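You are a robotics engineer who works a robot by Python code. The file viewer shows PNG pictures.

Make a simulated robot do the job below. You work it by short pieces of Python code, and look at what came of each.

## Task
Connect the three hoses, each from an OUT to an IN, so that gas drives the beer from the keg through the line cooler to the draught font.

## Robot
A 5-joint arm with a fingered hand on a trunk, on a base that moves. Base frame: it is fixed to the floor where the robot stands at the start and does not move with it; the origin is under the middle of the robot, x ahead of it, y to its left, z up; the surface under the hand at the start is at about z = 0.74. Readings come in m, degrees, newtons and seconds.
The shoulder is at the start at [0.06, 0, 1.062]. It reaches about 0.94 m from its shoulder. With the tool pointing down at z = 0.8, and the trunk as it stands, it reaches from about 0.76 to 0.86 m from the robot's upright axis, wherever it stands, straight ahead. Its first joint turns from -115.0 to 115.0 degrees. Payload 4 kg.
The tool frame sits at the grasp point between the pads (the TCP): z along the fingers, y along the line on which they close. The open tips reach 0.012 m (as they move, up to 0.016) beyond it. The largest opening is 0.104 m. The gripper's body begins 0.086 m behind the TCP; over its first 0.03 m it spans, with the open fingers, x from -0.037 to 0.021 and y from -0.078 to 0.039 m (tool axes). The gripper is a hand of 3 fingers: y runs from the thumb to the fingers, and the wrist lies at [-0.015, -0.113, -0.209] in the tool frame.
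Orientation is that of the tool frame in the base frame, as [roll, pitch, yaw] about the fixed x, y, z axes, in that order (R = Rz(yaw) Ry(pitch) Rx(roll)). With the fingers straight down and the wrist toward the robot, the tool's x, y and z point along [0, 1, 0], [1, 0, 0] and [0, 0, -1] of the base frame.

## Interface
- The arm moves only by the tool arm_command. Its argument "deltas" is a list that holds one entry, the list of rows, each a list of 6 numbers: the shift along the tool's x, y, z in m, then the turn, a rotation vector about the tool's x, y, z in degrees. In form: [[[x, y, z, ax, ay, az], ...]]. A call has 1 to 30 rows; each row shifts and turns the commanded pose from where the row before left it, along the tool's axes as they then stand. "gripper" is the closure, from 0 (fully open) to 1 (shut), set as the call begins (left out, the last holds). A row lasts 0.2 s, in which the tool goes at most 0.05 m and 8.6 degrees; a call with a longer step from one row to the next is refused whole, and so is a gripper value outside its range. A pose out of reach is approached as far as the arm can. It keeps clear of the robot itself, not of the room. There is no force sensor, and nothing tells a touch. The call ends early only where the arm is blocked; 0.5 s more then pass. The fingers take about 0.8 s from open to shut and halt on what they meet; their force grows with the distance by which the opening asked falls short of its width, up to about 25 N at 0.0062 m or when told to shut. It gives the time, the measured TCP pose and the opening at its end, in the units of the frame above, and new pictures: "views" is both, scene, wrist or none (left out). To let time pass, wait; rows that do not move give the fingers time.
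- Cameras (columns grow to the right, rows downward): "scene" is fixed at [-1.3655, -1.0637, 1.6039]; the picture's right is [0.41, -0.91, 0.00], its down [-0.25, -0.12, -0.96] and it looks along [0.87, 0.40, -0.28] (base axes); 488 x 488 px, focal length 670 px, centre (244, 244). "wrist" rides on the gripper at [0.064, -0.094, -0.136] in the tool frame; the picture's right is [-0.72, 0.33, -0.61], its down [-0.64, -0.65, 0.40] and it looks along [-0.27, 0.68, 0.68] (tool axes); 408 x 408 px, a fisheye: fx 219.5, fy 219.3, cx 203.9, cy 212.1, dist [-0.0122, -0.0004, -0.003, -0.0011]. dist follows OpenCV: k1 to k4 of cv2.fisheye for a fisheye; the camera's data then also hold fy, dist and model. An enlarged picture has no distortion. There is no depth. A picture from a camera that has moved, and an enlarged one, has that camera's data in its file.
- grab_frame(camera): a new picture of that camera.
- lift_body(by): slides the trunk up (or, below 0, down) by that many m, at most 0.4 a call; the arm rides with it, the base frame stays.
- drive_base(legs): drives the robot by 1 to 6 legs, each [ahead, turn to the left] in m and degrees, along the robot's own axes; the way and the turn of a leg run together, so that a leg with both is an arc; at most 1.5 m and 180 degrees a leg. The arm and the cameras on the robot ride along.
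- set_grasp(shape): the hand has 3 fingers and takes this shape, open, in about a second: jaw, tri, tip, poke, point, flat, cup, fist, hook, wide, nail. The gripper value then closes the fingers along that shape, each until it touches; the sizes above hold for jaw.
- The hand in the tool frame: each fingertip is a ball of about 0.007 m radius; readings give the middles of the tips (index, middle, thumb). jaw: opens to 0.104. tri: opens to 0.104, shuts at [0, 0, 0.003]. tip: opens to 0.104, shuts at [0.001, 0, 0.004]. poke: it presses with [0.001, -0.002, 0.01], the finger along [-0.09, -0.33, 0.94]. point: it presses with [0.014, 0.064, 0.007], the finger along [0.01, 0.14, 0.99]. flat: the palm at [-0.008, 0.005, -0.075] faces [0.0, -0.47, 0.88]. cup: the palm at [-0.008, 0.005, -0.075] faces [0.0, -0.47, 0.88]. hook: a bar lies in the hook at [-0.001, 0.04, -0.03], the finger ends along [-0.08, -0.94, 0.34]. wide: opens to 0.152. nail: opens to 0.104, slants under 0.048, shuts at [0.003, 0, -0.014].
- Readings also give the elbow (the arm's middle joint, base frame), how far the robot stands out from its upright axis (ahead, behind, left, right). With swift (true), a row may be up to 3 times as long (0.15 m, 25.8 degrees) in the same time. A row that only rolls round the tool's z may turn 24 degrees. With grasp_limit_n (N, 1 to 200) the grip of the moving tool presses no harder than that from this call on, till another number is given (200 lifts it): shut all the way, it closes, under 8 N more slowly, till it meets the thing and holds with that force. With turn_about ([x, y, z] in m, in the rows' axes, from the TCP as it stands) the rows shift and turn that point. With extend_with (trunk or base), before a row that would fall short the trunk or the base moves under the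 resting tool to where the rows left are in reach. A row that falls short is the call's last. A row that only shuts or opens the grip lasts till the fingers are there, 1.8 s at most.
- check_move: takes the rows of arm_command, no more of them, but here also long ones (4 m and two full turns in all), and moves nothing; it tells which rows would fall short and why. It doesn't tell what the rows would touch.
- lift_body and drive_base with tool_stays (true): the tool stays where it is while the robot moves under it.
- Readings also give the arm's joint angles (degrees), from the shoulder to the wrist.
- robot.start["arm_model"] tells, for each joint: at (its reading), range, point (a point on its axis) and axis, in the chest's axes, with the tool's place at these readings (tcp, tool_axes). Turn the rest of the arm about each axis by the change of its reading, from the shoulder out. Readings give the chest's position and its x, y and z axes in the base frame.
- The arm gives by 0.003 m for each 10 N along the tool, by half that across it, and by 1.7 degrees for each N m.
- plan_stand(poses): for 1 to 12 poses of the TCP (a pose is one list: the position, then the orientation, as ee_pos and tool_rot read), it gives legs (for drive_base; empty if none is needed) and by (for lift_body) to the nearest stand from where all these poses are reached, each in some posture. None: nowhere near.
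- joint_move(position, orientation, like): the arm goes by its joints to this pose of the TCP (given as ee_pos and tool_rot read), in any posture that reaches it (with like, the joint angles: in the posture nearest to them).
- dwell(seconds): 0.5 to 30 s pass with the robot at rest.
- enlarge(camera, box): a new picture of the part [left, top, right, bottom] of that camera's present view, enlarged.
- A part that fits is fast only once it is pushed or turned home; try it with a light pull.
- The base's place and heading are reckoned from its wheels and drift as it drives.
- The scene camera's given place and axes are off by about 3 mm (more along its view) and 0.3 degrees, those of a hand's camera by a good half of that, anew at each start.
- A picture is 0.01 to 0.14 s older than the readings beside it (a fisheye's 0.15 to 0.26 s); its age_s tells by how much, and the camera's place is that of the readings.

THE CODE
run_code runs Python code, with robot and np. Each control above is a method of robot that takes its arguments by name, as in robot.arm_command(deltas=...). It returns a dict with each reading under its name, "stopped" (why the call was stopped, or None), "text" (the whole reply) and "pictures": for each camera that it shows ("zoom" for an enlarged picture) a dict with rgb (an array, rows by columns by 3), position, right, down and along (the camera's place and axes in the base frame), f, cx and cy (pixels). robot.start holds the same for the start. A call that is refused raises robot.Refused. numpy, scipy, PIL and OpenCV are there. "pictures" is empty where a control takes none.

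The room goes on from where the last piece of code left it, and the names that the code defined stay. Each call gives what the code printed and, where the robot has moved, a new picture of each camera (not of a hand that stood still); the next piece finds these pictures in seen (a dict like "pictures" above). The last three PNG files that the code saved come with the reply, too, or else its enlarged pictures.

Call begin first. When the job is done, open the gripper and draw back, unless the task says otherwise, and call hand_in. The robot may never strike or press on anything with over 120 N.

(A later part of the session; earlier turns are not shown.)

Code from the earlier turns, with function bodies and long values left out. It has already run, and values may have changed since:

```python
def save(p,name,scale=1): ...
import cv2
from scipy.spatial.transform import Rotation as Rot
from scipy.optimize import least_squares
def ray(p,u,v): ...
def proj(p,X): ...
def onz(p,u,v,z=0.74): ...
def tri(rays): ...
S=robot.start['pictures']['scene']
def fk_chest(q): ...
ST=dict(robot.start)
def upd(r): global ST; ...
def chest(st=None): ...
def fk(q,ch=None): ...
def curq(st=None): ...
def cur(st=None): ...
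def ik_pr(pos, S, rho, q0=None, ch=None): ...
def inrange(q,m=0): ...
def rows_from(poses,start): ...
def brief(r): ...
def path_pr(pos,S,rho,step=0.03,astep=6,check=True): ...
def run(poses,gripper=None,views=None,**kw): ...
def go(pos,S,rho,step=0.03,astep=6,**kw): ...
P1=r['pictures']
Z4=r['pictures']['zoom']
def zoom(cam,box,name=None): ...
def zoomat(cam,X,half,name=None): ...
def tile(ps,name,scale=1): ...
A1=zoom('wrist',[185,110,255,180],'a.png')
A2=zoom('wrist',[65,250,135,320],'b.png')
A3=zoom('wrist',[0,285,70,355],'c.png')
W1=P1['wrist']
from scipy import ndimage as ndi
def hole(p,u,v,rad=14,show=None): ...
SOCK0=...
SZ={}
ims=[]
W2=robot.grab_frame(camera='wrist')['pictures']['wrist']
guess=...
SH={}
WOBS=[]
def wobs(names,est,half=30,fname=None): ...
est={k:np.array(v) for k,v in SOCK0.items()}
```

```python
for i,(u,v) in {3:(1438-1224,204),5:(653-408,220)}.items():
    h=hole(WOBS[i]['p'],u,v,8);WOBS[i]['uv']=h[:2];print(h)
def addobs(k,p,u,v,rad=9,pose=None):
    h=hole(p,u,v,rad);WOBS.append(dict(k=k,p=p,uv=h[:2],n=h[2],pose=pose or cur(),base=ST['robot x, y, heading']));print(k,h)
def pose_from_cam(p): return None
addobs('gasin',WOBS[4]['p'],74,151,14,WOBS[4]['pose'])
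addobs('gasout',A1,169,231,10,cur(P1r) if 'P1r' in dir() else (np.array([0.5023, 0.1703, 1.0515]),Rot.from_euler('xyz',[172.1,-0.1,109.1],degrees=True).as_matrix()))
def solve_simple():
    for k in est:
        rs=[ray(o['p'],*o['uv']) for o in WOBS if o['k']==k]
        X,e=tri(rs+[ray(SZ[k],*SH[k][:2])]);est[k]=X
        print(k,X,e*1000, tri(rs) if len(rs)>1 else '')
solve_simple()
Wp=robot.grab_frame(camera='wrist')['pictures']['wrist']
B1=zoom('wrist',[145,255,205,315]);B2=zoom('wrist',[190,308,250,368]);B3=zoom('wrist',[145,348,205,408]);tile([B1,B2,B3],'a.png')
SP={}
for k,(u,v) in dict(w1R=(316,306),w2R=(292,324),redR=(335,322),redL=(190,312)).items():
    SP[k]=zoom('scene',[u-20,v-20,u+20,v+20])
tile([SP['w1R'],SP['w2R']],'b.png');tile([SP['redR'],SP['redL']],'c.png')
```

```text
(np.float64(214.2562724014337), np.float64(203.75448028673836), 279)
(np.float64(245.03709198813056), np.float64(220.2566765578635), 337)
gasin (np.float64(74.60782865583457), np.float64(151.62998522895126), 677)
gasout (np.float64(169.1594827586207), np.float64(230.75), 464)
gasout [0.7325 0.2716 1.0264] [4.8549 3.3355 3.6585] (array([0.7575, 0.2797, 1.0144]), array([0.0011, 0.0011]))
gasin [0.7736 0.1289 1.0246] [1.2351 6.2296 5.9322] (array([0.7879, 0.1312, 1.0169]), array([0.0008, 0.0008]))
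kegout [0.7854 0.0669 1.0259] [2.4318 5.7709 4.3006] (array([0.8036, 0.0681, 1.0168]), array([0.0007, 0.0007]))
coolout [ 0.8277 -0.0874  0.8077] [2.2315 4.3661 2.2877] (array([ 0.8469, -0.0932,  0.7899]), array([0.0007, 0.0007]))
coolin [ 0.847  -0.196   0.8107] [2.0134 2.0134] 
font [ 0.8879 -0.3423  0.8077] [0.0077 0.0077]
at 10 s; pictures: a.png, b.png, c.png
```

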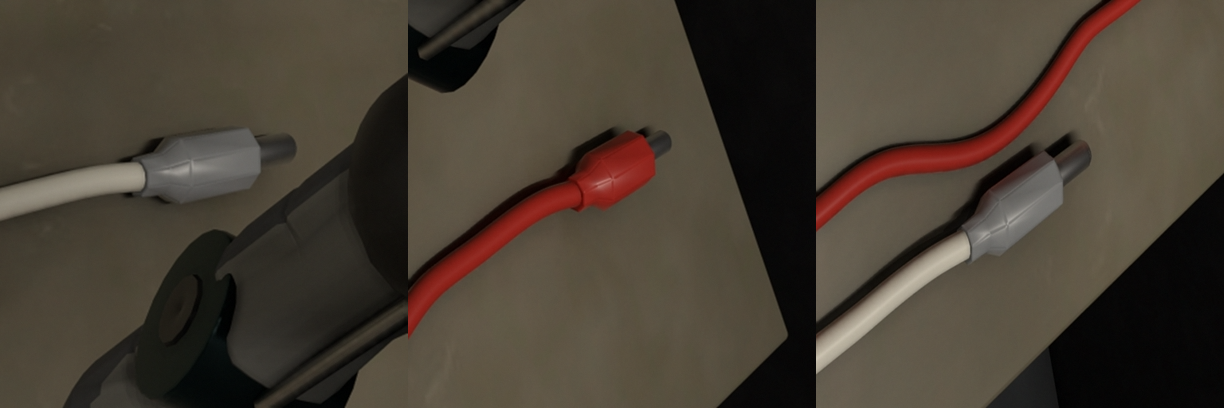

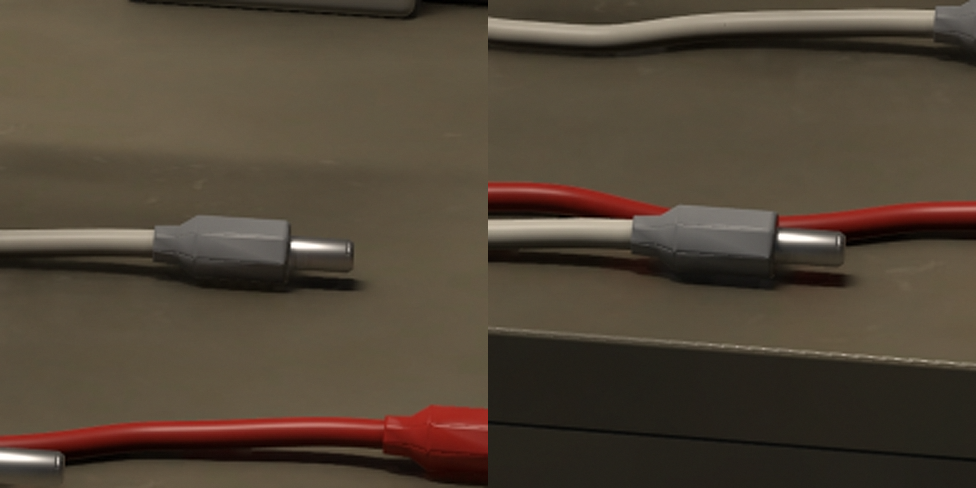

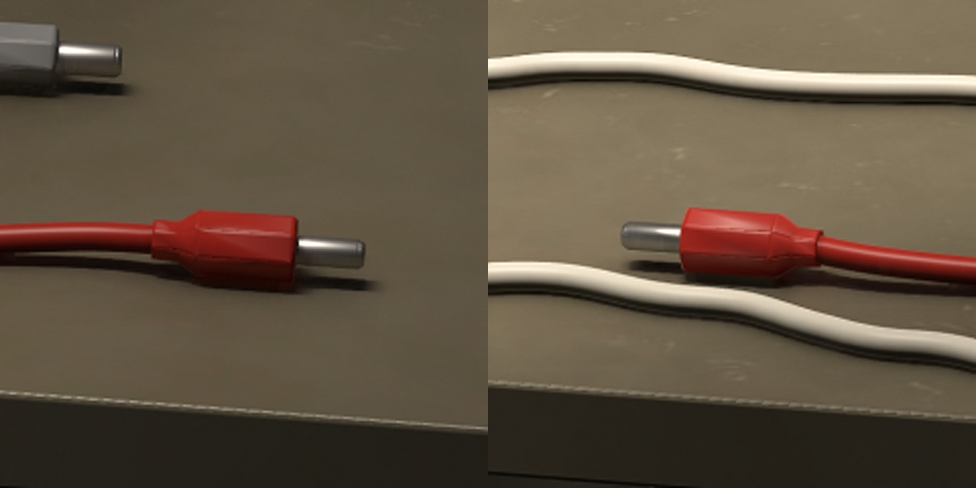

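```python
est.update(gasout=np.array([0.7575,0.2797,1.0144]),gasin=np.array([0.7879,0.1312,1.0169]),kegout=np.array([0.8036,0.0681,1.0168]),coolout=np.array([0.8469,-0.0932,0.7899]))
for k,i in (('coolin',6),('font',7)):
    est[k]=onz(WOBS[i]['p'],*WOBS[i]['uv'],0.7905);print(k,est[k])
def find_hole(p,X,srch=0.007):
    u,v=proj(p,X)
    g=p['rgb'].astype(float).max(axis=2)
    d=(np.array(X)-p['position'])@p['along'];rp=0.0042*p['f']/d
    dog=ndi.gaussian_filter(g,rp*1.2)-ndi.gaussian_filter(g,rp*0.5)
    yy,xx=np.mgrid[:g.shape[0],:g.shape[1]]
    gs=ndi.gaussian_filter(g,rp*0.3)
    dog[((xx-u)**2+(yy-v)**2>(srch*p['f']/d)**2)|(gs>60)]=-99
    v0,u0=np.unravel_index(np.argmax(dog),dog.shape)
    h=hole(p,u0,v0,max(rp*0.8,4))
    return h,np.pi*rp**2,(u,v)
def wobs(names,est,half=30,fname=None,srch=0.007,store=None):
    store=WOBS if store is None else store
    ims=[]
    Wp=robot.grab_frame(camera='wrist')['pictures']['wrist']
    for k in names:
        u,v=proj(Wp,est[k])
        if not(half<u<408-half and half<v<408-half) or np.hypot(u-204,v-212)>185: continue
        p=zoom('wrist',[round(u-half),round(v-half),round(u+half),round(v+half)])
        h,a,uv=find_hole(p,est[k],srch)
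        ok=0.35<h[2]/a<2.2
        if ok: store.append(dict(k=k,p=p,uv=h[:2],n=h[2],pose=cur(),base=ST['robot x, y, heading']))
        im=p['rgb'].copy();cv2.drawMarker(im,(int(h[0]),int(h[1])),(0,255,0) if ok else (255,0,255),cv2.MARKER_CROSS,10,1)
        cv2.putText(im,str(len(store)-1) if ok else 'x',(int(uv[0])-60,int(uv[1])-45),0,0.6,(255,255,0),1)
        ims.append(np.pad(im,((80,80),(80,80),(0,0)))[int(np.clip(uv[1],0,407)):int(np.clip(uv[1],0,407))+160,int(np.clip(uv[0],0,407)):int(np.clip(uv[0],0,407))+160])
        print(len(store)-1 if ok else 'x',k,np.round(h,1),'pred',np.round(uv,1),'area',round(a))
    if fname and ims: tile(ims,fname)
    return ims
def grid(rows,name):
    rows=[np.hstack(r) for r in rows if len(r)];w=max(r.shape[1] for r in rows)
    save({'rgb':np.vstack([np.pad(r,((0,0),(0,w-r.shape[1]),(0,0))) for r in rows])},name)
ALL=list(est);G=[]
for pos,Ss,rho in [([0.62,-0.25,0.88],135,-35),([0.62,-0.12,0.88],135,25),([0.6,-0.1,0.9],150,65),([0.58,0.05,1.0],135,60),([0.58,0.12,1.08],130,25),([0.6,0.12,1.08],125,-20)]:
    go(pos,Ss,rho);G.append(wobs(ALL,est))
grid(G,'a.png')
```

```text
coolin [ 0.8708 -0.1978  0.7905]
font [ 0.9089 -0.3528  0.7905]
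t 12.3 pos [0.6196, -0.2521, 0.8798] rot [177.8, 24.2, 93.2] open 0.1035 q [ 23.4  33.8 106.8  -5.7 -35.3] chest [-0.0, -0.0004, 1.0625] base [0.0009, -0.0011, 0.2] 
  err mm [-0.4    -2.1001 -0.1999] deg [-0.2738  0.1063  0.0867]
10 coolout [218.8 206.5 790. ] pred [222.8 232.6] area 449
11 coolin [219.9 212.4 829. ] pred [212.4 222.9] area 604
x font [ 280.1  271.2 4965. ] pred [201.9 212. ] area 502
t 15.2 pos [0.6192, -0.1184, 0.8824] rot [174.7, -17.6, 56.9] open 0.1035 q [ 14.8  28.6 118.1 -11.8  25.2] chest [0.0001, -0.0005, 1.0625] base [0.0009, -0.0011, 0.2] 
  err mm [-0.8  1.6  2.4] deg [ 0.1182 -0.2063  0.0312]
12 coolout [211.5 219.2 806. ] pred [219.3 219.5] area 643
13 coolin [220.5 215.2 599. ] pred [212.9 216.3] area 590
14 font [195.5 218.3 306. ] pred [191.4 217.7] area 378
t 17.5 pos [0.5998, -0.0996, 0.8976] rot [-156.8, -27.2, 13.7] open 0.1035 q [ 14.5  25.1 115.8   8.9  65.1] chest [-0.0, -0.0005, 1.0625] base [0.0009, -0.0011, 0.2] 
  err mm [-0.2  0.4 -2.4] deg [-0.0196 -0.2694 -0.1899]
15 coolout [228.5 239.2 579. ] pred [227.8 222. ] area 499
16 coolin [237.9 236.7 460. ] pred [227.7 227.4] area 456
17 font [223.9 246.6 229. ] pred [216.7 234.1] area 269
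t 19.5 pos [0.5819, 0.0494, 0.9996] rot [-169.5, -37.4, 40.6] open 0.1035 q [ -1.2   7.5 127.2   0.7  59.6] chest [-0.0001, -0.0004, 1.0625] base [0.0009, -0.0011, 0.2] 
  err mm [ 1.9003 -0.6004 -0.3999] deg [-0.2012  0.3095  0.0442]
18 gasin [226.1 241.7 789. ] pred [233.9 228.1] area 625
19 kegout [ 218.8  245.  1115. ] pred [227.1 230.3] area 726
20 coolout [198.6 226.9 337. ] pred [203.9 212.1] area 414
21 coolin [196.2 221.1 234. ] pred [195.1 213.7] area 316
22 font [183.4 232.1 130. ] pred [185.5 224.3] area 191
t 21.8 pos [0.5769, 0.1201, 1.0828] rot [169.6, -19.2, 83.1] open 0.1035 q [-10.    0.7 119.9   9.2  25.4] chest [0.0001, -0.0005, 1.0625] base [0.0009, -0.0011, 0.2] 
  err mm [-3.1     0.1     2.8001] deg [ 0.2859 -0.2136 -0.2423]
23 gasout [222.9 231.1 640. ] pred [226.1 223.7] area 578
24 gasin [204.4 214.7 740. ] pred [209.2 210.8] area 800
x kegout [   201.2    223.5 117050. ] pred [201.2 209.8] area 719
25 coolout [  3.4  16.3 130. ] pred [192.9 187.8] area 273
x coolin [  300.1   163.6 61235. ] pred [188.7 185.7] area 209
x font [  215.1   254.9 60517. ] pred [179.9 185.1] area 126
t 23.8 pos [0.6012, 0.1215, 1.0792] rot [163.8, 16.2, 114.1] open 0.1035 q [-12.3   4.  117.2   3.8 -20. ] chest [0.0001, -0.0003, 1.0625] base [0.0009, -0.0011, 0.2] 
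  err mm [ 1.2  1.5 -0.8] deg [ 0.0155  0.1162 -0.0867]
26 gasout [207.  218.7 838. ] pred [220.9 218.3] area 730
27 gasin [204.5 190.3 866. ] pred [204.2 201.1] area 868
x kegout [   177.9    243.9 110588. ] pred [199.3 191.7] area 727
x coolout [  285.9   148.2 69022. ] pred [218.2 178.4] area 216
x coolin [  273.9    96.5 49553. ] pred [211.9 175.6] area 158
x font [  325.3   254.9 52411. ] pred [194.5 165.6] area 90
at 24 s; pictures: scene, wrist, a.png
```

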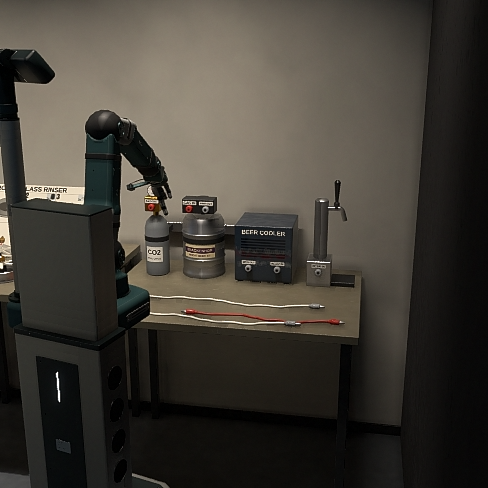

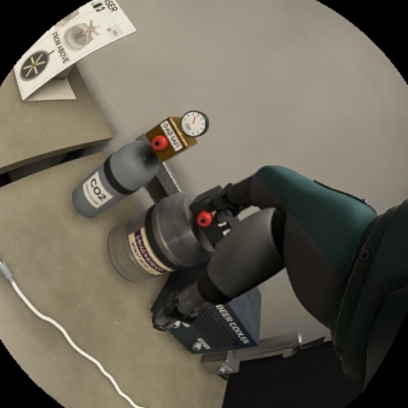

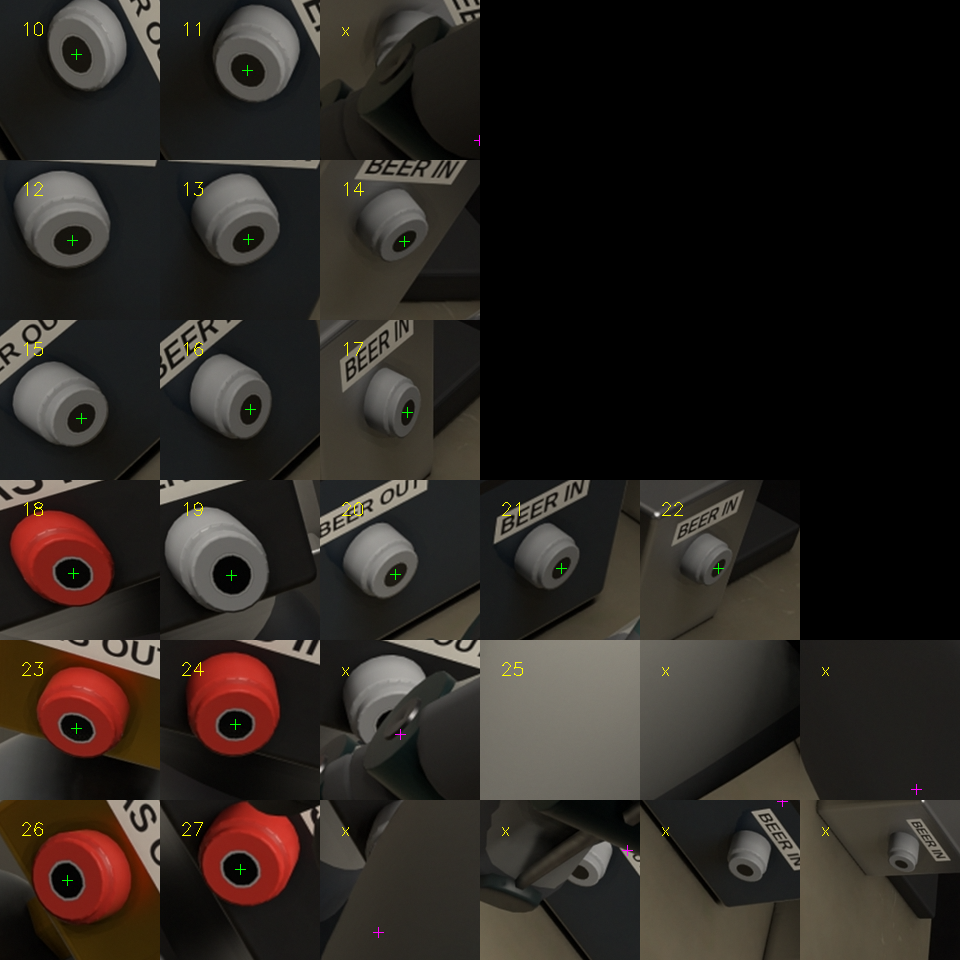

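```python
WOBS[25]['bad']=True
def camR(p): return np.array([p['right'],p['down'],p['along']]).T
def corr(p,d):
    # d: 3 shift (camera axes), 3 rotvec (camera axes)
    R=camR(p);q=dict(p);q['position']=np.array(p['position'])+R@d[:3];R2=R@Rot.from_rotvec(d[3:]).as_matrix()
    q['right'],q['down'],q['along']=R2.T;return q
def resid(p,uv,X):
    o,d=ray(p,*uv);v=X-o;e=v-d*(v@d);return e
good=[o for o in WOBS if not o.get('bad')]
def unpack(x): return {k:x[3*i:3*i+3] for i,k in enumerate(ALL)},x[18:24],x[24:30]
def F(x):
    E,dw,ds=unpack(x);r=[]
    for o in good: r+=list(resid(corr(o['p'],dw),o['uv'],E[o['k']])/0.0006)
    for k in ALL: r+=list(resid(corr(SZ[k],ds),SH[k][:2],E[k])/0.0004)
    r+=list(dw[:3]/0.002)+list(dw[3:]/np.radians(0.2))+list(ds[:3]/0.004)+list(ds[3:]/np.radians(0.3))
    return np.array(r)
x0=np.concatenate([est[k] for k in ALL]+[np.zeros(12)])
s=least_squares(F,x0,x_scale=0.001)
E,DW,DS=unpack(s.x)
print(DW[:3]*1000,np.degrees(DW[3:]),DS[:3]*1000,np.degrees(DS[3:]))
cov=np.linalg.inv(s.jac.T@s.jac);sd=np.sqrt(np.diag(cov))
for i,k in enumerate(ALL): print(k,E[k],sd[3*i:3*i+3]*1000,[round(np.linalg.norm(resid(corr(o['p'],DW),o['uv'],E[k]))*1000,1) for o in good if o['k']==k],resid(corr(SZ[k],DS),SH[k][:2],E[k])*1000)
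est={k:E[k].copy() for k in ALL}
for a,b in (('gasin','kegout'),('coolout','coolin'),('gasout','font')):
    d=E[a]-E[b];print(a,b,np.linalg.norm(d[:2]),np.degrees(np.arctan2(-d[0],d[1])))
```

```text
[ 1.1657  2.436  -6.8395] [ 0.3748 -0.1896 -0.0122] [ 0.966   0.2995 -2.2931] [-0.0961  0.0584 -0.1219]
gasout [0.7426 0.2778 1.0208] [2.3347 1.0578 1.4308] [np.float64(1.5), np.float64(0.4), np.float64(0.8), np.float64(3.4)] [-0.231   0.2195 -0.3304]
gasin [0.7788 0.1341 1.0215] [1.7502 0.5136 1.1706] [np.float64(0.9), np.float64(0.6), np.float64(2.0), np.float64(0.6), np.float64(0.4)] [ 0.0778 -0.0047  0.2765]
kegout [0.795  0.072  1.0212] [1.8314 0.5103 1.178 ] [np.float64(1.3), np.float64(1.0), np.float64(1.5)] [ 0.1644 -0.2767  0.0696]
coolout [ 0.8344 -0.0861  0.8003] [1.4356 0.3249 1.3756] [np.float64(0.4), np.float64(2.4), np.float64(2.4), np.float64(0.2), np.float64(1.0), np.float64(1.5)] [0.0549 0.0177 0.1718]
coolin [ 0.8606 -0.1929  0.8003] [1.3781 0.3781 1.3368] [np.float64(0.4), np.float64(1.4), np.float64(0.7), np.float64(1.4), np.float64(1.1)] [-0.0892  0.1177 -0.1196]
font [ 0.8972 -0.3438  0.8007] [1.3742 0.5915 1.3271] [np.float64(0.6), np.float64(0.2), np.float64(1.5), np.float64(1.8)] [ 0.0064 -0.0916 -0.0644]
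gasin kegout 0.0641479204744671 14.607824676678371
coolout coolin 0.10992176964407517 13.790759626606835
gasout font 0.6405573646402792 13.961158519618639
at 24 s; pictures: none, as the robot has not moved
```

```python
tmp=[]
wobs(['gasout','gasin'],est,store=tmp)
r=upd(robot.dwell(seconds=1.0));brief(r)
wobs(['gasout','gasin'],est,store=tmp)
r=upd(robot.dwell(seconds=1.0));brief(r)
wobs(['gasout','gasin'],est,store=tmp)
for o in WOBS[26:28]+tmp: print(o['k'],o['p']['position'],o['p']['along'],o['p']['f'],o['p']['cx'],o['p']['cy'],o['p']['age_s'],resid(o['p'],o['uv'],est[o['k']])*1000)
print(fk(curq())[0],cur()[0])
for o in good:
    P,R=o['pose'];print(o['k'],R.T@(o['p']['position']-P),R.T@o['p']['along'],camR(o['p']).T@resid(corr(o['p'],DW),o['uv'],est[o['k']])*1000)
```

```text
0 gasout [214.8 239.  812. ] pred [220.  224.5] area 784
1 gasin [204.5 204.  867. ] pred [202.9 204.9] area 917
t 24.8 pos [0.601, 0.1216, 1.0794] rot [163.7, 16.2, 114.1] open 0.1035 q [-12.3   4.  117.3   3.7 -19.9] chest [-0.0, -0.0004, 1.0625] base [0.0009, -0.0011, 0.2] 
2 gasout [224.  236.1 813. ] pred [218.4 219.3] area 789
3 gasin [198.9 210.2 865. ] pred [202.2 198.9] area 916
t 25.8 pos [0.601, 0.1216, 1.0794] rot [163.7, 16.2, 114.1] open 0.1035 q [-12.3   4.  117.3   3.7 -19.9] chest [-0.0, -0.0004, 1.0625] base [0.0009, -0.0011, 0.2] 
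4 gasout [224. 236. 813.] pred [218.4 219.3] area 789
5 gasin [198.9 210.1 863. ] pred [202.2 198.9] area 916
gasout [0.4467 0.1494 1.1613] [ 0.9298 -0.0054 -0.3681] 1242.7 485.3 626.4 0.156 [0.2927 2.6557 2.9319]
gasin [0.4467 0.1494 1.1613] [ 0.9298 -0.0054 -0.3681] 1466.0 210.0 128.7 0.156 [-0.2023 -0.0486 -0.4772]
gasout [0.4467 0.1494 1.1613] [ 0.9298 -0.0054 -0.3681] 1227.0 489.4 641.4 0.156 [0.2654 2.6911 2.9067]
gasin [0.4467 0.1494 1.1613] [ 0.9298 -0.0054 -0.3681] 1466.0 210.0 142.4 0.156 [-0.1998 -0.0502 -0.4709]
gasout [0.4464 0.1495 1.1613] [ 0.9301 -0.0055 -0.3672] 1231.4 490.1 636.3 0.158 [-1.2303  4.1068  1.0185]
gasin [0.4464 0.1495 1.1613] [ 0.9301 -0.0055 -0.3672] 1466.0 210.0 135.8 0.158 [0.8127 2.2118 1.6289]
gasout [0.4464 0.1495 1.1613] [ 0.9301 -0.0055 -0.3673] 1231.4 490.1 636.3 0.16 [-1.2181  4.0921  1.0318]
gasin [0.4464 0.1495 1.1613] [ 0.9301 -0.0055 -0.3673] 1466.0 210.0 135.8 0.16 [0.8209 2.1917 1.6506]
[0.6009 0.1197 1.0798] [0.601  0.1216 1.0794]
gasout [ 0.0642 -0.0953 -0.1367] [-0.2692  0.6842  0.6777] [-0.8034  1.2052  0.2736]
gasin [ 0.0642 -0.0953 -0.1367] [-0.2692  0.6842  0.6777] [-0.8582  0.0078 -0.2008]
kegout [ 0.0642 -0.0953 -0.1367] [-0.2692  0.6842  0.6777] [-1.1902 -0.3955 -0.226 ]
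coolout [ 0.0642 -0.0953 -0.1367] [-0.2692  0.6842  0.6777] [-0.2657 -0.3562  0.03  ]
kegout [ 0.0638 -0.0931 -0.1359] [-0.2692  0.683   0.6791] [-0.5155 -0.3554 -0.7452]
coolout [ 0.0638 -0.0931 -0.1359] [-0.2692  0.683   0.6791] [-2.0795 -0.6181 -1.1181]
coolin [ 0.0631 -0.095  -0.1364] [-0.2684  0.6839  0.6785] [-0.0758 -0.321  -0.1572]
font [ 0.0631 -0.095  -0.1364] [-0.2684  0.6839  0.6785] [-0.5331  0.1661 -0.0801]
gasin [ 0.0638 -0.0931 -0.1359] [-0.2692  0.683   0.6791] [-0.1253 -0.328  -0.5208]
gasout [ 0.0636 -0.0945 -0.1354] [-0.2685  0.6833  0.679 ] [-0.1307  0.3205  0.1069]
coolout [ 0.0642 -0.0941 -0.137 ] [-0.267   0.6868  0.676 ] [1.0853 1.5689 1.3995]
coolin [ 0.0642 -0.0941 -0.137 ] [-0.267   0.6868  0.676 ] [0.6989 1.1174 0.4871]
coolout [ 0.0636 -0.0947 -0.1364] [-0.2709  0.6831  0.6783] [-0.1322  0.1812 -0.0033]
coolin [ 0.0636 -0.0947 -0.1364] [-0.2709  0.6831  0.6783] [-0.6353  0.2589  0.0056]
font [ 0.0636 -0.0947 -0.1364] [-0.2709  0.6831  0.6783] [-0.1144  0.2102  0.0692]
coolout [ 0.0643 -0.0927 -0.1359] [-0.2684  0.6829  0.6795] [-0.2546  0.9269  0.0892]
coolin [ 0.0643 -0.0927 -0.1359] [-0.2684  0.6829  0.6795] [-1.167   0.7173 -0.0712]
font [ 0.0643 -0.0927 -0.1359] [-0.2684  0.6829  0.6795] [-1.5125  0.0062 -0.1356]
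gasin [ 0.0623 -0.0955 -0.1366] [-0.2673  0.6835  0.6793] [ 1.6311 -0.9177  0.7207]
kegout [ 0.0623 -0.0955 -0.1366] [-0.2673  0.6835  0.6793] [ 1.3201 -0.5552  0.2934]
coolout [ 0.0623 -0.0955 -0.1366] [-0.2673  0.6835  0.6793] [ 1.2036 -0.873  -0.1571]
coolin [ 0.0623 -0.0955 -0.1366] [-0.2673  0.6835  0.6793] [ 0.9602 -0.5231 -0.2953]
font [ 0.0623 -0.0955 -0.1366] [-0.2673  0.6835  0.6793] [ 1.5951 -0.2986 -0.6844]
gasout [ 0.0634 -0.094  -0.1363] [-0.2681  0.6842  0.6782] [-0.0364  0.8076  0.1966]
gasin [ 0.0634 -0.094  -0.1363] [-0.2681  0.6842  0.6782] [-0.6113 -0.0754 -0.0506]
gasout [ 0.0621 -0.0956 -0.1356] [-0.2666  0.6844  0.6787] [ 3.0366 -1.5901  0.1588]
gasin [ 0.0621 -0.0956 -0.1356] [-0.2666  0.6844  0.6787] [-0.3849 -0.0676 -0.0003]
at 26 s; pictures: scene, wrist, 091_zoom.png, 094_zoom.png, 095_zoom.png
```

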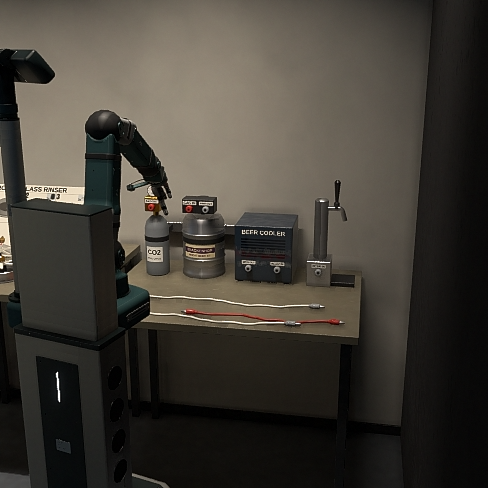

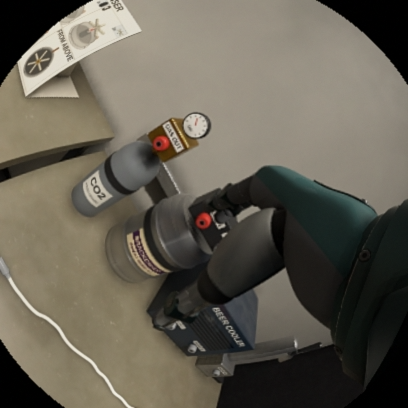

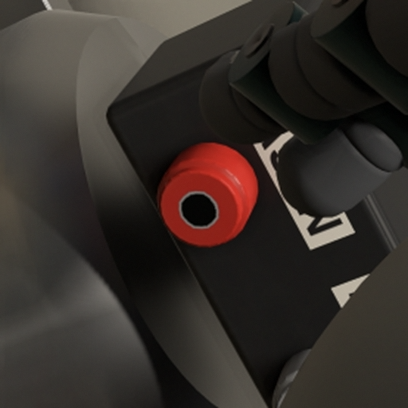

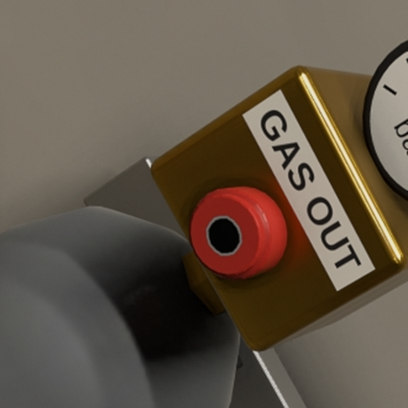

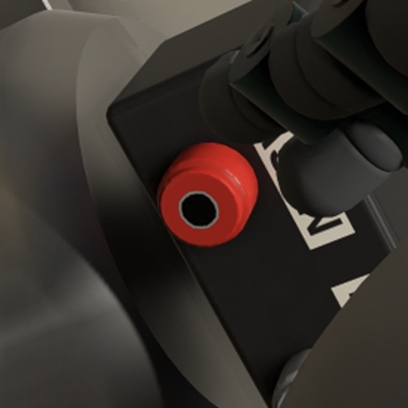

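```python
def settle(t=0.6):
    return upd(robot.dwell(seconds=t))
def wcam(): return robot.grab_frame(camera='wrist')['pictures']['wrist']
WOLD=WOBS;WOBS=tmp[4:6]
G=[];PP=[]
import io,contextlib
for pos,Ss,rho in [([0.6,0.2,1.08],135,25),([0.58,0.12,1.08],130,55),([0.52,0.02,1.08],125,0),([0.6,-0.02,1.02],125,-25),([0.58,0.05,1.0],135,60),([0.6,-0.1,0.9],150,65),([0.64,-0.12,0.88],135,25),([0.62,-0.25,0.88],135,-35),([0.68,-0.33,0.9],135,-10),([0.66,-0.25,0.9],140,40)]:
    go(pos,Ss,rho);settle()
    with contextlib.redirect_stdout(io.StringIO()): G.append(wobs(ALL,est,srch=0.009))
    PP.append((cur(),wcam(),curq(),chest(),np.array(pos)))
grid(G,'a.png')
for (P,R),p,q,ch,pos in PP:
    P2,R2=fk(q,ch)
    print(R.T@(p['position']-P)*1000,np.degrees(Rot.from_matrix(R.T@camR(p)).as_rotvec()),'| fk',R2.T@(p['position']-P2)*1000,np.degrees(Rot.from_matrix(R2.T@camR(p)).as_rotvec()))
```

```text
t 28.5 pos [0.5999, 0.2001, 1.0814] rot [175.1, -17.0, 89.4] open 0.1035 q [-17.5   9.7 106.7  19.   24.6] chest [0.0001, -0.0004, 1.0625] base [0.0009, -0.0011, 0.2] 
  err mm [-0.1  0.1  1.4] deg [-0.385   0.2783  0.2191]
t 31.2 pos [0.5788, 0.1188, 1.0767] rot [-177.6, -38.8, 56.5] open 0.1035 q [ -8.8   0.6 123.4   5.8  55. ] chest [0.0001, -0.0003, 1.0625] base [0.0009, -0.0011, 0.2] 
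  err mm [-1.2 -1.2 -3.3] deg [-0.1608 -0.1208 -0.1027]
t 34.7 pos [0.5234, 0.0206, 1.0801] rot [162.1, 0.0, 90.6] open 0.1035 q [ -0.6 -11.3 133.4   3.    0.1] chest [-0.0, -0.0004, 1.0625] base [0.0009, -0.0011, 0.2] 
  err mm [3.4 0.6 0.1] deg [-0.0018  0.0992 -0.0624]
t 36.8 pos [0.5972, -0.0195, 1.0202] rot [164.7, 20.4, 103.1] open 0.1035 q [  2.    6.9 125.   -6.9 -25.1] chest [0.0001, -0.0004, 1.0625] base [0.0009, -0.0011, 0.2] 
  err mm [-2.7995  0.4999  0.1997] deg [-0.1447 -0.0253  0.0677]
t 42.0 pos [0.582, 0.0499, 1.0005] rot [-169.7, -37.6, 40.6] open 0.1035 q [ -1.2   7.6 127.2   0.3  59.8] chest [-0.0, -0.0004, 1.0625] base [0.0009, -0.0011, 0.2] 
  err mm [ 2.  -0.1  0.5] deg [-0.1856  0.0546 -0.0676]
t 44.5 pos [0.6018, -0.1012, 0.8983] rot [-156.6, -26.7, 13.8] open 0.1039 q [ 14.5  25.3 114.9  10.1  64.9] chest [-0.0001, -0.0003, 1.0625] base [0.0009, -0.0011, 0.2] 
  err mm [ 1.8005 -1.2007 -1.7004] deg [0.0401 0.2644 0.007 ]
t 47.5 pos [0.6399, -0.1169, 0.8782] rot [174.9, -17.6, 57.3] open 0.1039 q [ 14.2  31.4 113.8 -10.2  25.3] chest [-0.0, -0.0004, 1.0625] base [0.0009, -0.0011, 0.2] 
  err mm [-0.1  3.1 -1.8] deg [ 0.2171 -0.0506 -0.0132]
t 50.8 pos [0.6232, -0.2501, 0.8796] rot [177.6, 23.9, 92.9] open 0.1039 q [ 23.3  34.  106.5  -5.5 -34.9] chest [0.0001, -0.0006, 1.0625] base [0.0009, -0.0011, 0.2] 
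  err mm [ 3.2 -0.1 -0.4] deg [ 0.0241 -0.077  -0.1283]
t 53.1 pos [0.6795, -0.3291, 0.8997] rot [172.6, 7.2, 68.5] open 0.1039 q [ 28.6  43.3  84.9   7.  -10.1] chest [0.0001, -0.0004, 1.0625] base [0.0009, -0.0011, 0.2] 
  err mm [-0.4998  0.8998 -0.2999] deg [-0.0847  0.2021  0.075 ]
t 56.1 pos [0.6585, -0.2487, 0.8993] rot [-176.1, -24.6, 31.9] open 0.1039 q [25.6 36.1 98.8  4.6 40. ] chest [-0.0, -0.0005, 1.0625] base [0.0009, -0.0011, 0.2] 
  err mm [-1.5  1.3 -0.7] deg [-0.1866 -0.3472  0.0849]
[  64.6682  -93.9024 -135.1149] [-39.0049  47.8973 134.2956] | fk [  65.1045  -93.8475 -135.1358] [-38.9978  47.9194 134.3558]
[  61.6998  -92.6203 -136.9233] [-38.6671  47.8481 134.3926] | fk [  62.4145  -93.7192 -136.4548] [-38.7319  47.8553 134.2847]
[  63.2451  -96.394  -136.7359] [-38.7727  48.0938 134.4259] | fk [  63.9696  -96.1592 -135.3325] [-38.7746  47.953  134.3916]
[  63.8071  -95.0946 -134.5801] [-38.69    47.8475 134.4556] | fk [  65.0124  -95.0501 -134.7068] [-38.7348  47.8435 134.4236]
[  62.2929  -93.2315 -136.8593] [-38.8132  47.8928 134.3911] | fk [  62.5691  -93.5952 -136.0469] [-38.8957  48.0603 134.4367]
[  63.3335  -94.6016 -135.1179] [-38.832   47.7079 134.3782] | fk [  63.2687  -94.7237 -135.1291] [-38.7951  47.8939 134.2966]
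[  62.8101  -94.9927 -136.3782] [-38.7555  47.9921 134.4172] | fk [  62.4827  -94.8859 -135.0876] [-38.809   47.8703 134.4301]
[  63.8846  -96.2586 -136.635 ] [-38.8304  48.1854 134.3345] | fk [  65.055   -94.9826 -135.9547] [-38.684   48.0175 134.3433]
[  64.7121  -95.4828 -135.6072] [-38.8237  48.1673 134.3596] | fk [  64.212   -94.9529 -134.6653] [-38.8322  47.9699 134.4333]
[  63.2197  -95.103  -135.8117] [-38.7204  47.9329 134.4572] | fk [  63.0706  -95.3366 -134.779 ] [-38.7377  47.9885 134.413 ]
at 57 s; pictures: scene, wrist, a.png
```

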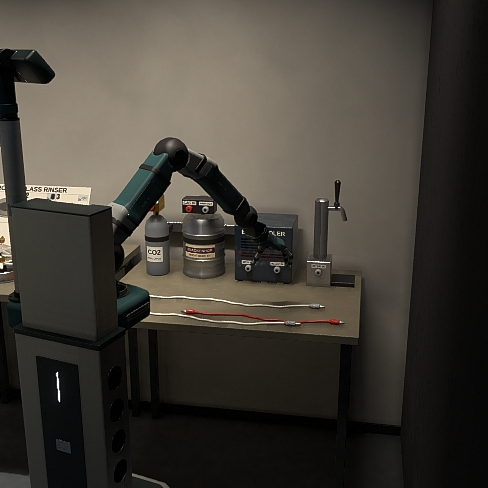

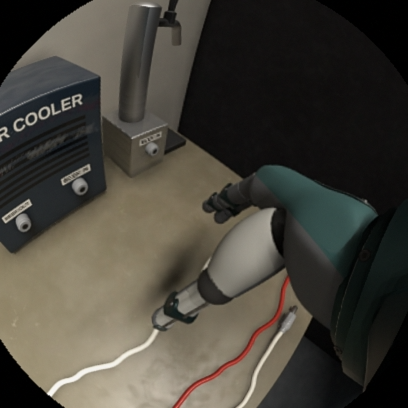

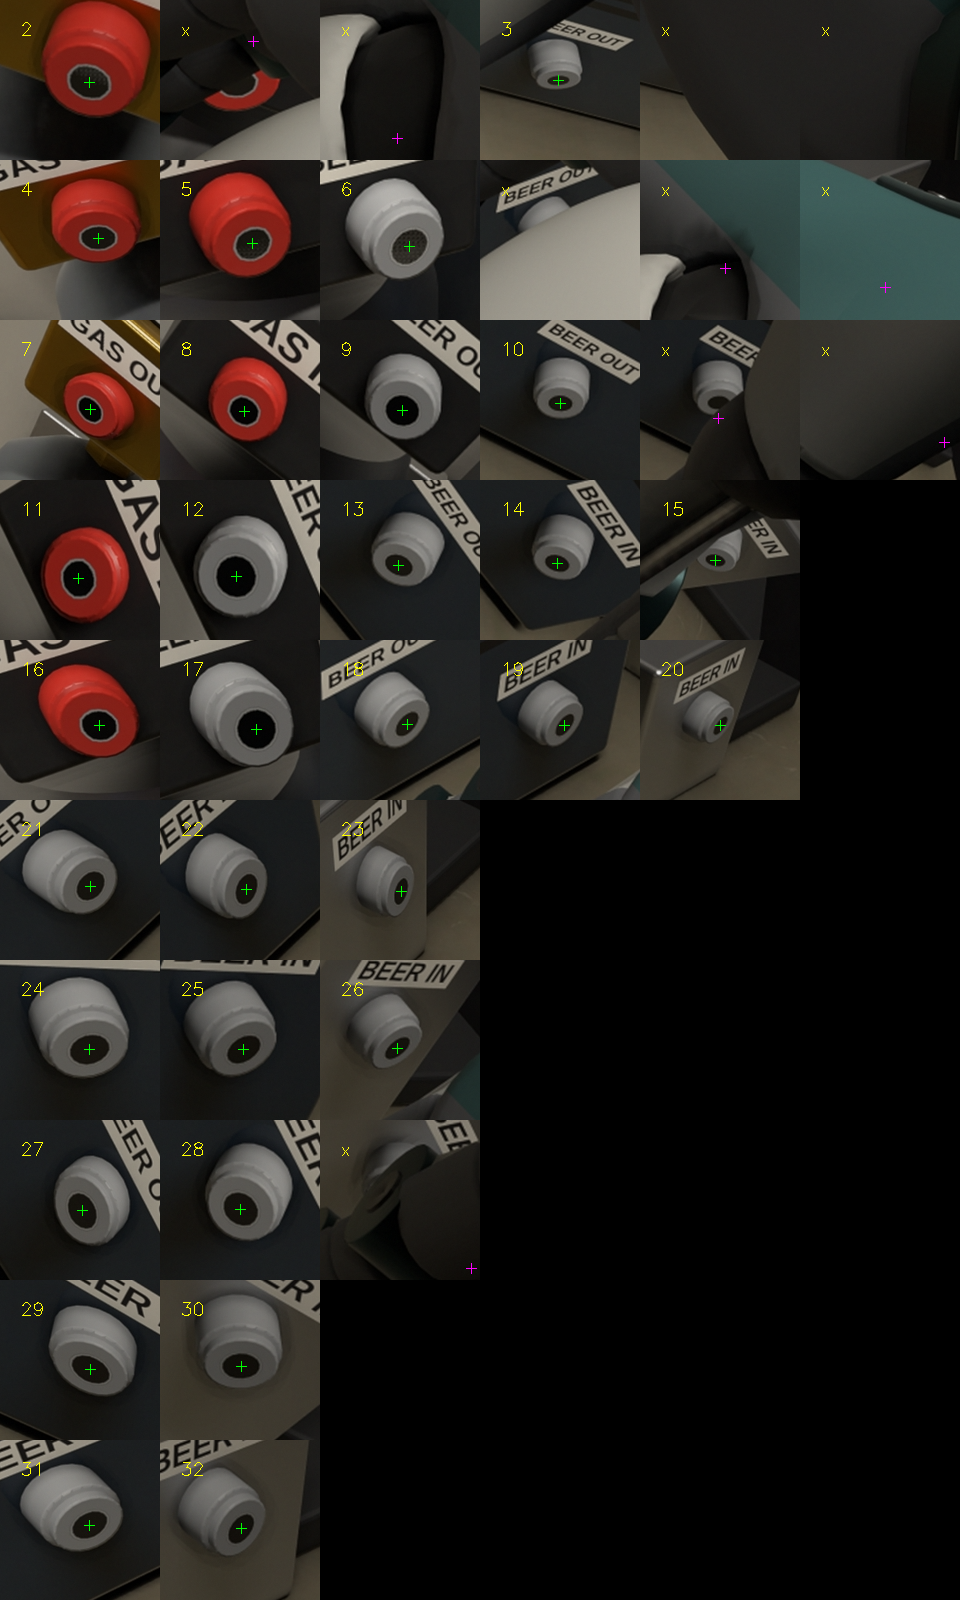

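```python
good=[o for i,o in enumerate(WOBS) if i not in (15,)]
def run_ba(good,label):
    global E,DW,DS
    def F(x):
        E,dw,ds=unpack(x);r=[]
        for o in good: r+=list(resid(corr(o['p'],dw),o['uv'],E[o['k']])/0.0005)
        for k in ALL: r+=list(resid(corr(SZ[k],ds),SH[k][:2],E[k])/0.0003)
        r+=list(dw[:3]/0.002)+list(dw[3:]/np.radians(0.2))+list(ds[:3]/0.004)+list(ds[3:]/np.radians(0.3))
        return np.array(r)
    s=least_squares(F,x0,x_scale=0.001);E,DW,DS=unpack(s.x)
    print(label,'cost',s.cost,DW[:3]*1000,np.degrees(DW[3:]),DS[:3]*1000,np.degrees(DS[3:]))
    sd=np.sqrt(np.diag(np.linalg.inv(s.jac.T@s.jac)))
    for i,k in enumerate(ALL): print(k,E[k],sd[3*i:3*i+3]*1000,np.array([round(np.linalg.norm(resid(corr(o['p'],DW),o['uv'],E[k]))*1000,1) for o in good if o['k']==k]))
TC=np.mean([R.T@(p['position']-P) for (P,R),p,q,ch,pos in PP],axis=0)
RC=Rot.from_matrix([R.T@camR(p) for (P,R),p,q,ch,pos in PP]).mean().as_matrix();print(TC,RC.T)
def setcam(p,P,R):
    q=dict(p);q['position']=P+R@TC;q['right'],q['down'],q['along']=(R@RC).T;return q
run_ba([dict(o,p=setcam(o['p'],*o['pose'])) for o in good],'ee')
run_ba(good,'cam')
est={k:E[k].copy() for k in ALL}
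for a,b in (('gasin','kegout'),('coolout','coolin'),('gasout','font')):
    d=E[a]-E[b];print(a,b,np.linalg.norm(d[:2]),np.degrees(np.arctan2(-d[0],d[1])))
```

```text
[ 0.0634 -0.0948 -0.136 ] [[-0.7197  0.3262 -0.6128]
 [-0.6405 -0.6526  0.4048]
 [-0.2678  0.6839  0.6787]]
ee cost 29.75532180647412 [ 0.1777 -1.2054 -3.2229] [-0.0133 -0.0012 -0.138 ] [ 0.3201  0.3528 -3.8186] [-0.1175  0.1146 -0.0682]
gasout [0.7455 0.2772 1.0199] [1.4345 0.6822 0.9722] [0.5 0.4 0.5 0.8]
gasin [0.7812 0.1334 1.02  ] [1.3751 0.3995 0.8534] [0.5 0.1 0.7 1.  0.2]
kegout [0.7964 0.0711 1.0202] [1.3148 0.3311 0.822 ] [0.1 0.8 1.  0.1]
coolout [ 0.8356 -0.0876  0.7988] [1.0625 0.2332 1.0117] [0.6 0.6 1.  0.2 0.9 0.3 0.4]
coolin [ 0.862  -0.1946  0.799 ] [1.068  0.2682 0.9996] [1.1 0.  0.9 0.5 0.6 0.8 0.6]
font [ 0.8988 -0.3452  0.799 ] [1.1317 0.4585 1.0249] [0.1 1.1 0.8 0.5 0.7]
cam cost 29.498224325594848 [-0.9669 -0.8737 -0.5967] [-0.0588 -0.0245 -0.1002] [1.1817 0.3013 3.7343] [-0.1726  0.1075  0.0087]
gasout [0.7489 0.2776 1.0166] [1.4292 0.6805 0.9702] [0.6 0.8 0.4 0.5]
gasin [0.7829 0.1326 1.0172] [1.3775 0.4014 0.8547] [0.4 0.5 0.5 0.3 0.6]
kegout [0.798  0.0704 1.0173] [1.3174 0.3325 0.823 ] [0.6 0.5 0.5 0.6]
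coolout [ 0.8364 -0.0875  0.7964] [1.0612 0.2333 1.0099] [0.6 0.4 0.7 0.8 1.  0.4 0.6]
coolin [ 0.8624 -0.1943  0.7965] [1.0684 0.267  0.9987] [0.6 0.6 1.3 0.1 0.5 0.9 0.6]
font [ 0.8995 -0.3446  0.7963] [1.1328 0.4565 1.0238] [0.7 1.2 0.2 0.8 0.5]
gasin kegout 0.06404495324428881 13.58404300143427
coolout coolin 0.10996064628820905 13.694246062065536
gasout font 0.6401016887049894 13.604510277233171
at 57 s; pictures: none, as the robot has not moved
```

```python
TCf=np.mean([fk(q,ch)[1].T@(p['position']-fk(q,ch)[0]) for (P,R),p,q,ch,pos in PP],axis=0)
def fuse(pose,p,fkp=None):
    Rc=camR(p)@RC.T;Rs=[pose[1],Rc]+([fkp[1]] if fkp is not None else [])
    R=Rot.from_matrix(Rs).mean().as_matrix()
    Ps=[pose[0],p['position']-R@TC]+([fkp[0]] if fkp is not None else [])
    return np.mean(Ps,axis=0),R
def fkfor(o):
    for (P,R),p,q,ch,pos in PP:
        if np.allclose(P,o['pose'][0]): return fk(q,ch)
    return None
good2=[dict(o,p=setcam(o['p'],*fuse(o['pose'],o['p'],fkfor(o)))) for o in good]
run_ba(good2,'fused')
est={k:E[k].copy() for k in ALL}
TH=np.radians(13.6);N=np.array([np.cos(TH),np.sin(TH),0]);T=np.array([-np.sin(TH),np.cos(TH),0]);Zu=np.array([0,0,1.])
for k in ALL: print(k,est[k]@N,est[k]@T,est[k][2])
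r=go([0.56,-0.3,0.88],180,-50,gripper=0.7);r=settle()
print(r['fingertips'],r['opening'])
P,R=cur();print(R)
def overlay(p,pts,col=(0,255,0),im=None):
    im=p['rgb'].copy() if im is None else im
    for X in pts:
        u,v=proj(p,X)
        if -50<u<2000 and -50<v<2000: cv2.circle(im,(int(round((u-0.5)*8)),int(round((v-0.5)*8))),12,col,-1,cv2.LINE_AA,3)
    return im
def scz(X,half):
    u,v=proj(corr(S,DS),X);return corr(zoom('scene',[round(u-half),round(v-half),round(u+half),round(v+half)]),DS)
p=scz(P+[0,0,0.11],48)
a=np.array([0,0.6018,0.7987])
pts=[P+R@(np.array([x,0,0])+np.array([0,-0.028,0.021])-a*h) for x in np.arange(-0.08,0.101,0.02) for h in np.arange(0,0.261,0.02)]
im=overlay(p,pts);im=overlay(p,[P+R@np.array(f) for f in r['fingertips']]+[P+R@TC],(255,0,0),im)
save({'rgb':im},'a.png',2)
```

```text
fused cost 7.97776001346419 [ 0.1835 -0.8226 -3.2601] [ 0.0124 -0.0137 -0.137 ] [0.387  0.1981 0.6986] [-0.118   0.1057 -0.0574]
gasout [0.7455 0.2768 1.0198] [1.4326 0.6824 0.9707] [0.5 0.3 0.2 0.2]
gasin [0.7804 0.1328 1.0202] [1.3756 0.4009 0.853 ] [0.6 0.3 0.1 0.5 0.2]
kegout [0.7955 0.0706 1.0204] [1.3155 0.3322 0.8214] [0.3 0.3 0.4 0.2]
coolout [ 0.835  -0.0874  0.7993] [1.0613 0.2333 1.0096] [0.2 0.3 0.4 0.1 0.2 0.1 0. ]
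coolin [ 0.8612 -0.1942  0.7995] [1.0674 0.2672 0.9978] [0.3 0.1 0.3 0.3 0.1 0.4 0.4]
font [ 0.8982 -0.3445  0.7994] [1.1316 0.4568 1.0229] [0.2 0.2 0.2 0.3 0.4]
gasout 0.7896915870955462 0.0937666878318068 1.0198416320063965
gasin 0.7897144453891304 -0.05442043564978201 1.0202055013730194
kegout 0.7898430710772886 -0.11845246824768715 1.0203711659740666
coolout 0.7910056034847008 -0.28129056346916254 0.7993215658193629
coolin 0.791355135750351 -0.3912230386333778 0.7995064538289302
font 0.7920390820251725 -0.5460225955778829 0.7994391152962007
t 61.8 pos [0.5606, -0.3038, 0.8809] rot [-142.9, -0.1, 111.4] open 0.033 q [ 29.4  51.1  66.2  62.7 -50.7] chest [0.0001, -0.0005, 1.0625] base [0.0009, -0.0011, 0.2] 
  err mm [ 0.6 -3.8  0.9] deg [0.0523 0.1197 0.6245]
[[0.0047, 0.0232, 0.004], [-0.011, 0.0231, 0.0038], [-0.0006, -0.0232, 0.0029]] 0.033
[[-0.3616  0.7452 -0.5603]
 [ 0.9323  0.2902 -0.2158]
 [ 0.0017 -0.6004 -0.7997]]
at 62 s; pictures: scene, wrist, a.png
```

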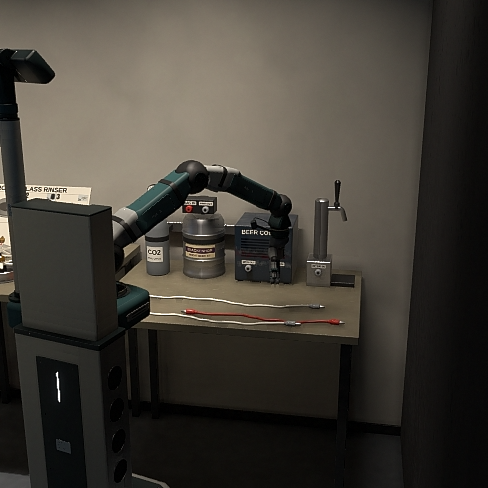

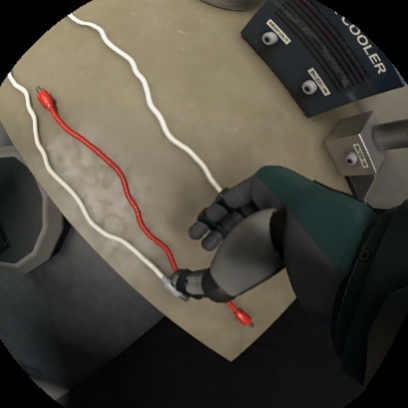

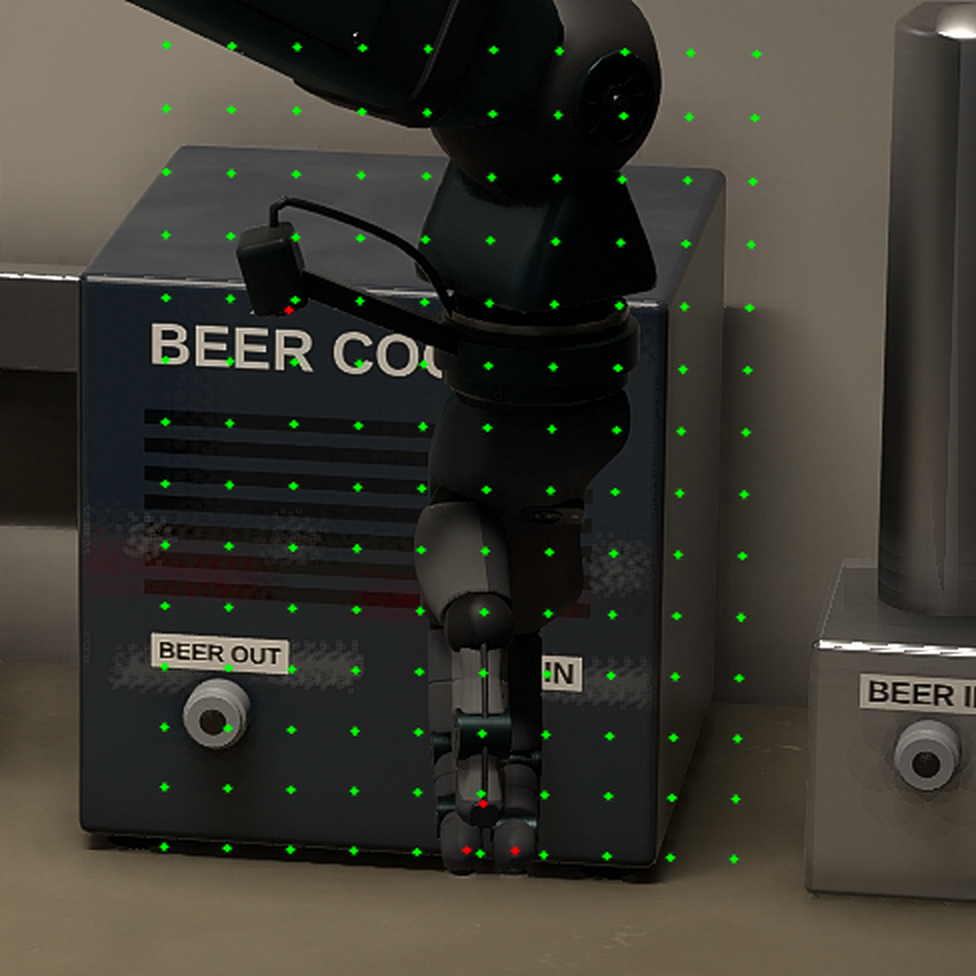

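```python
def nt(X): return np.array([X@N,X@T,X[2]])
def W_(n,t,z): return N*n+T*t+Zu*z
def onn(p,u,v,n):
    o,d=ray(p,u,v);return o+d*(n-o@N)/(d@N)
print('cooler TL,TR,BL,BR',[nt(onn(p,u/2,v/2,0.806)) for u,v in ((80,276),(660,298),(80,830),(655,862))])
print('font block top',nt(onn(p,815/2,645/2,0.806)),'bottom',nt(onn(p,808/2,892/2,0.806)))
go([0.56,-0.3,0.9],143,0);settle()
PO=cur();Wp=wcam();PO=fuse(PO,Wp,fk(curq()))
def wz(X,half):
    Wp=wcam();PO=fuse(cur(),Wp,fk(curq()))
    u,v=proj(corr(setcam(Wp,*PO),DW),X)
    u=min(max(u,half),408-half);v=min(max(v,half),408-half)
    return corr(setcam(zoom('wrist',[round(u-half),round(v-half),round(u+half),round(v+half)]),*PO),DW)
Sfull=corr(robot.grab_frame(camera='scene')['pictures']['scene'],DS)
q=corr(zoom('scene',[0,180,300,480]),DS);save(q,'a.png',2);Q0=q
B1=wz([0.70,-0.40,0.76],25);save(B1,'b.png',2)
Wp=corr(setcam(Wp,*PO),DW);save(Wp,'w.png',2)
```

```text
cooler TL,TR,BL,BR [array([ 0.806 , -0.2282,  0.9644]), array([ 0.806, -0.443,  0.967]), array([ 0.806 , -0.2277,  0.7482]), array([ 0.806 , -0.4459,  0.7502])]
font block top [ 0.806  -0.5029  0.8384] bottom [ 0.806  -0.503   0.7423]
t 66.1 pos [0.5602, -0.2979, 0.9004] rot [-180.0, -0.2, 57.4] open 0.033 q [ 32.3  29.1 107.3   6.7   0.3] chest [-0.0, -0.0005, 1.0625] base [0.0009, -0.0011, 0.2] 
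  err mm [0.2 2.1 0.4] deg [ 0.1621 -0.1136 -0.1881]
at 67 s; pictures: scene, wrist, a.png, b.png, w.png
```

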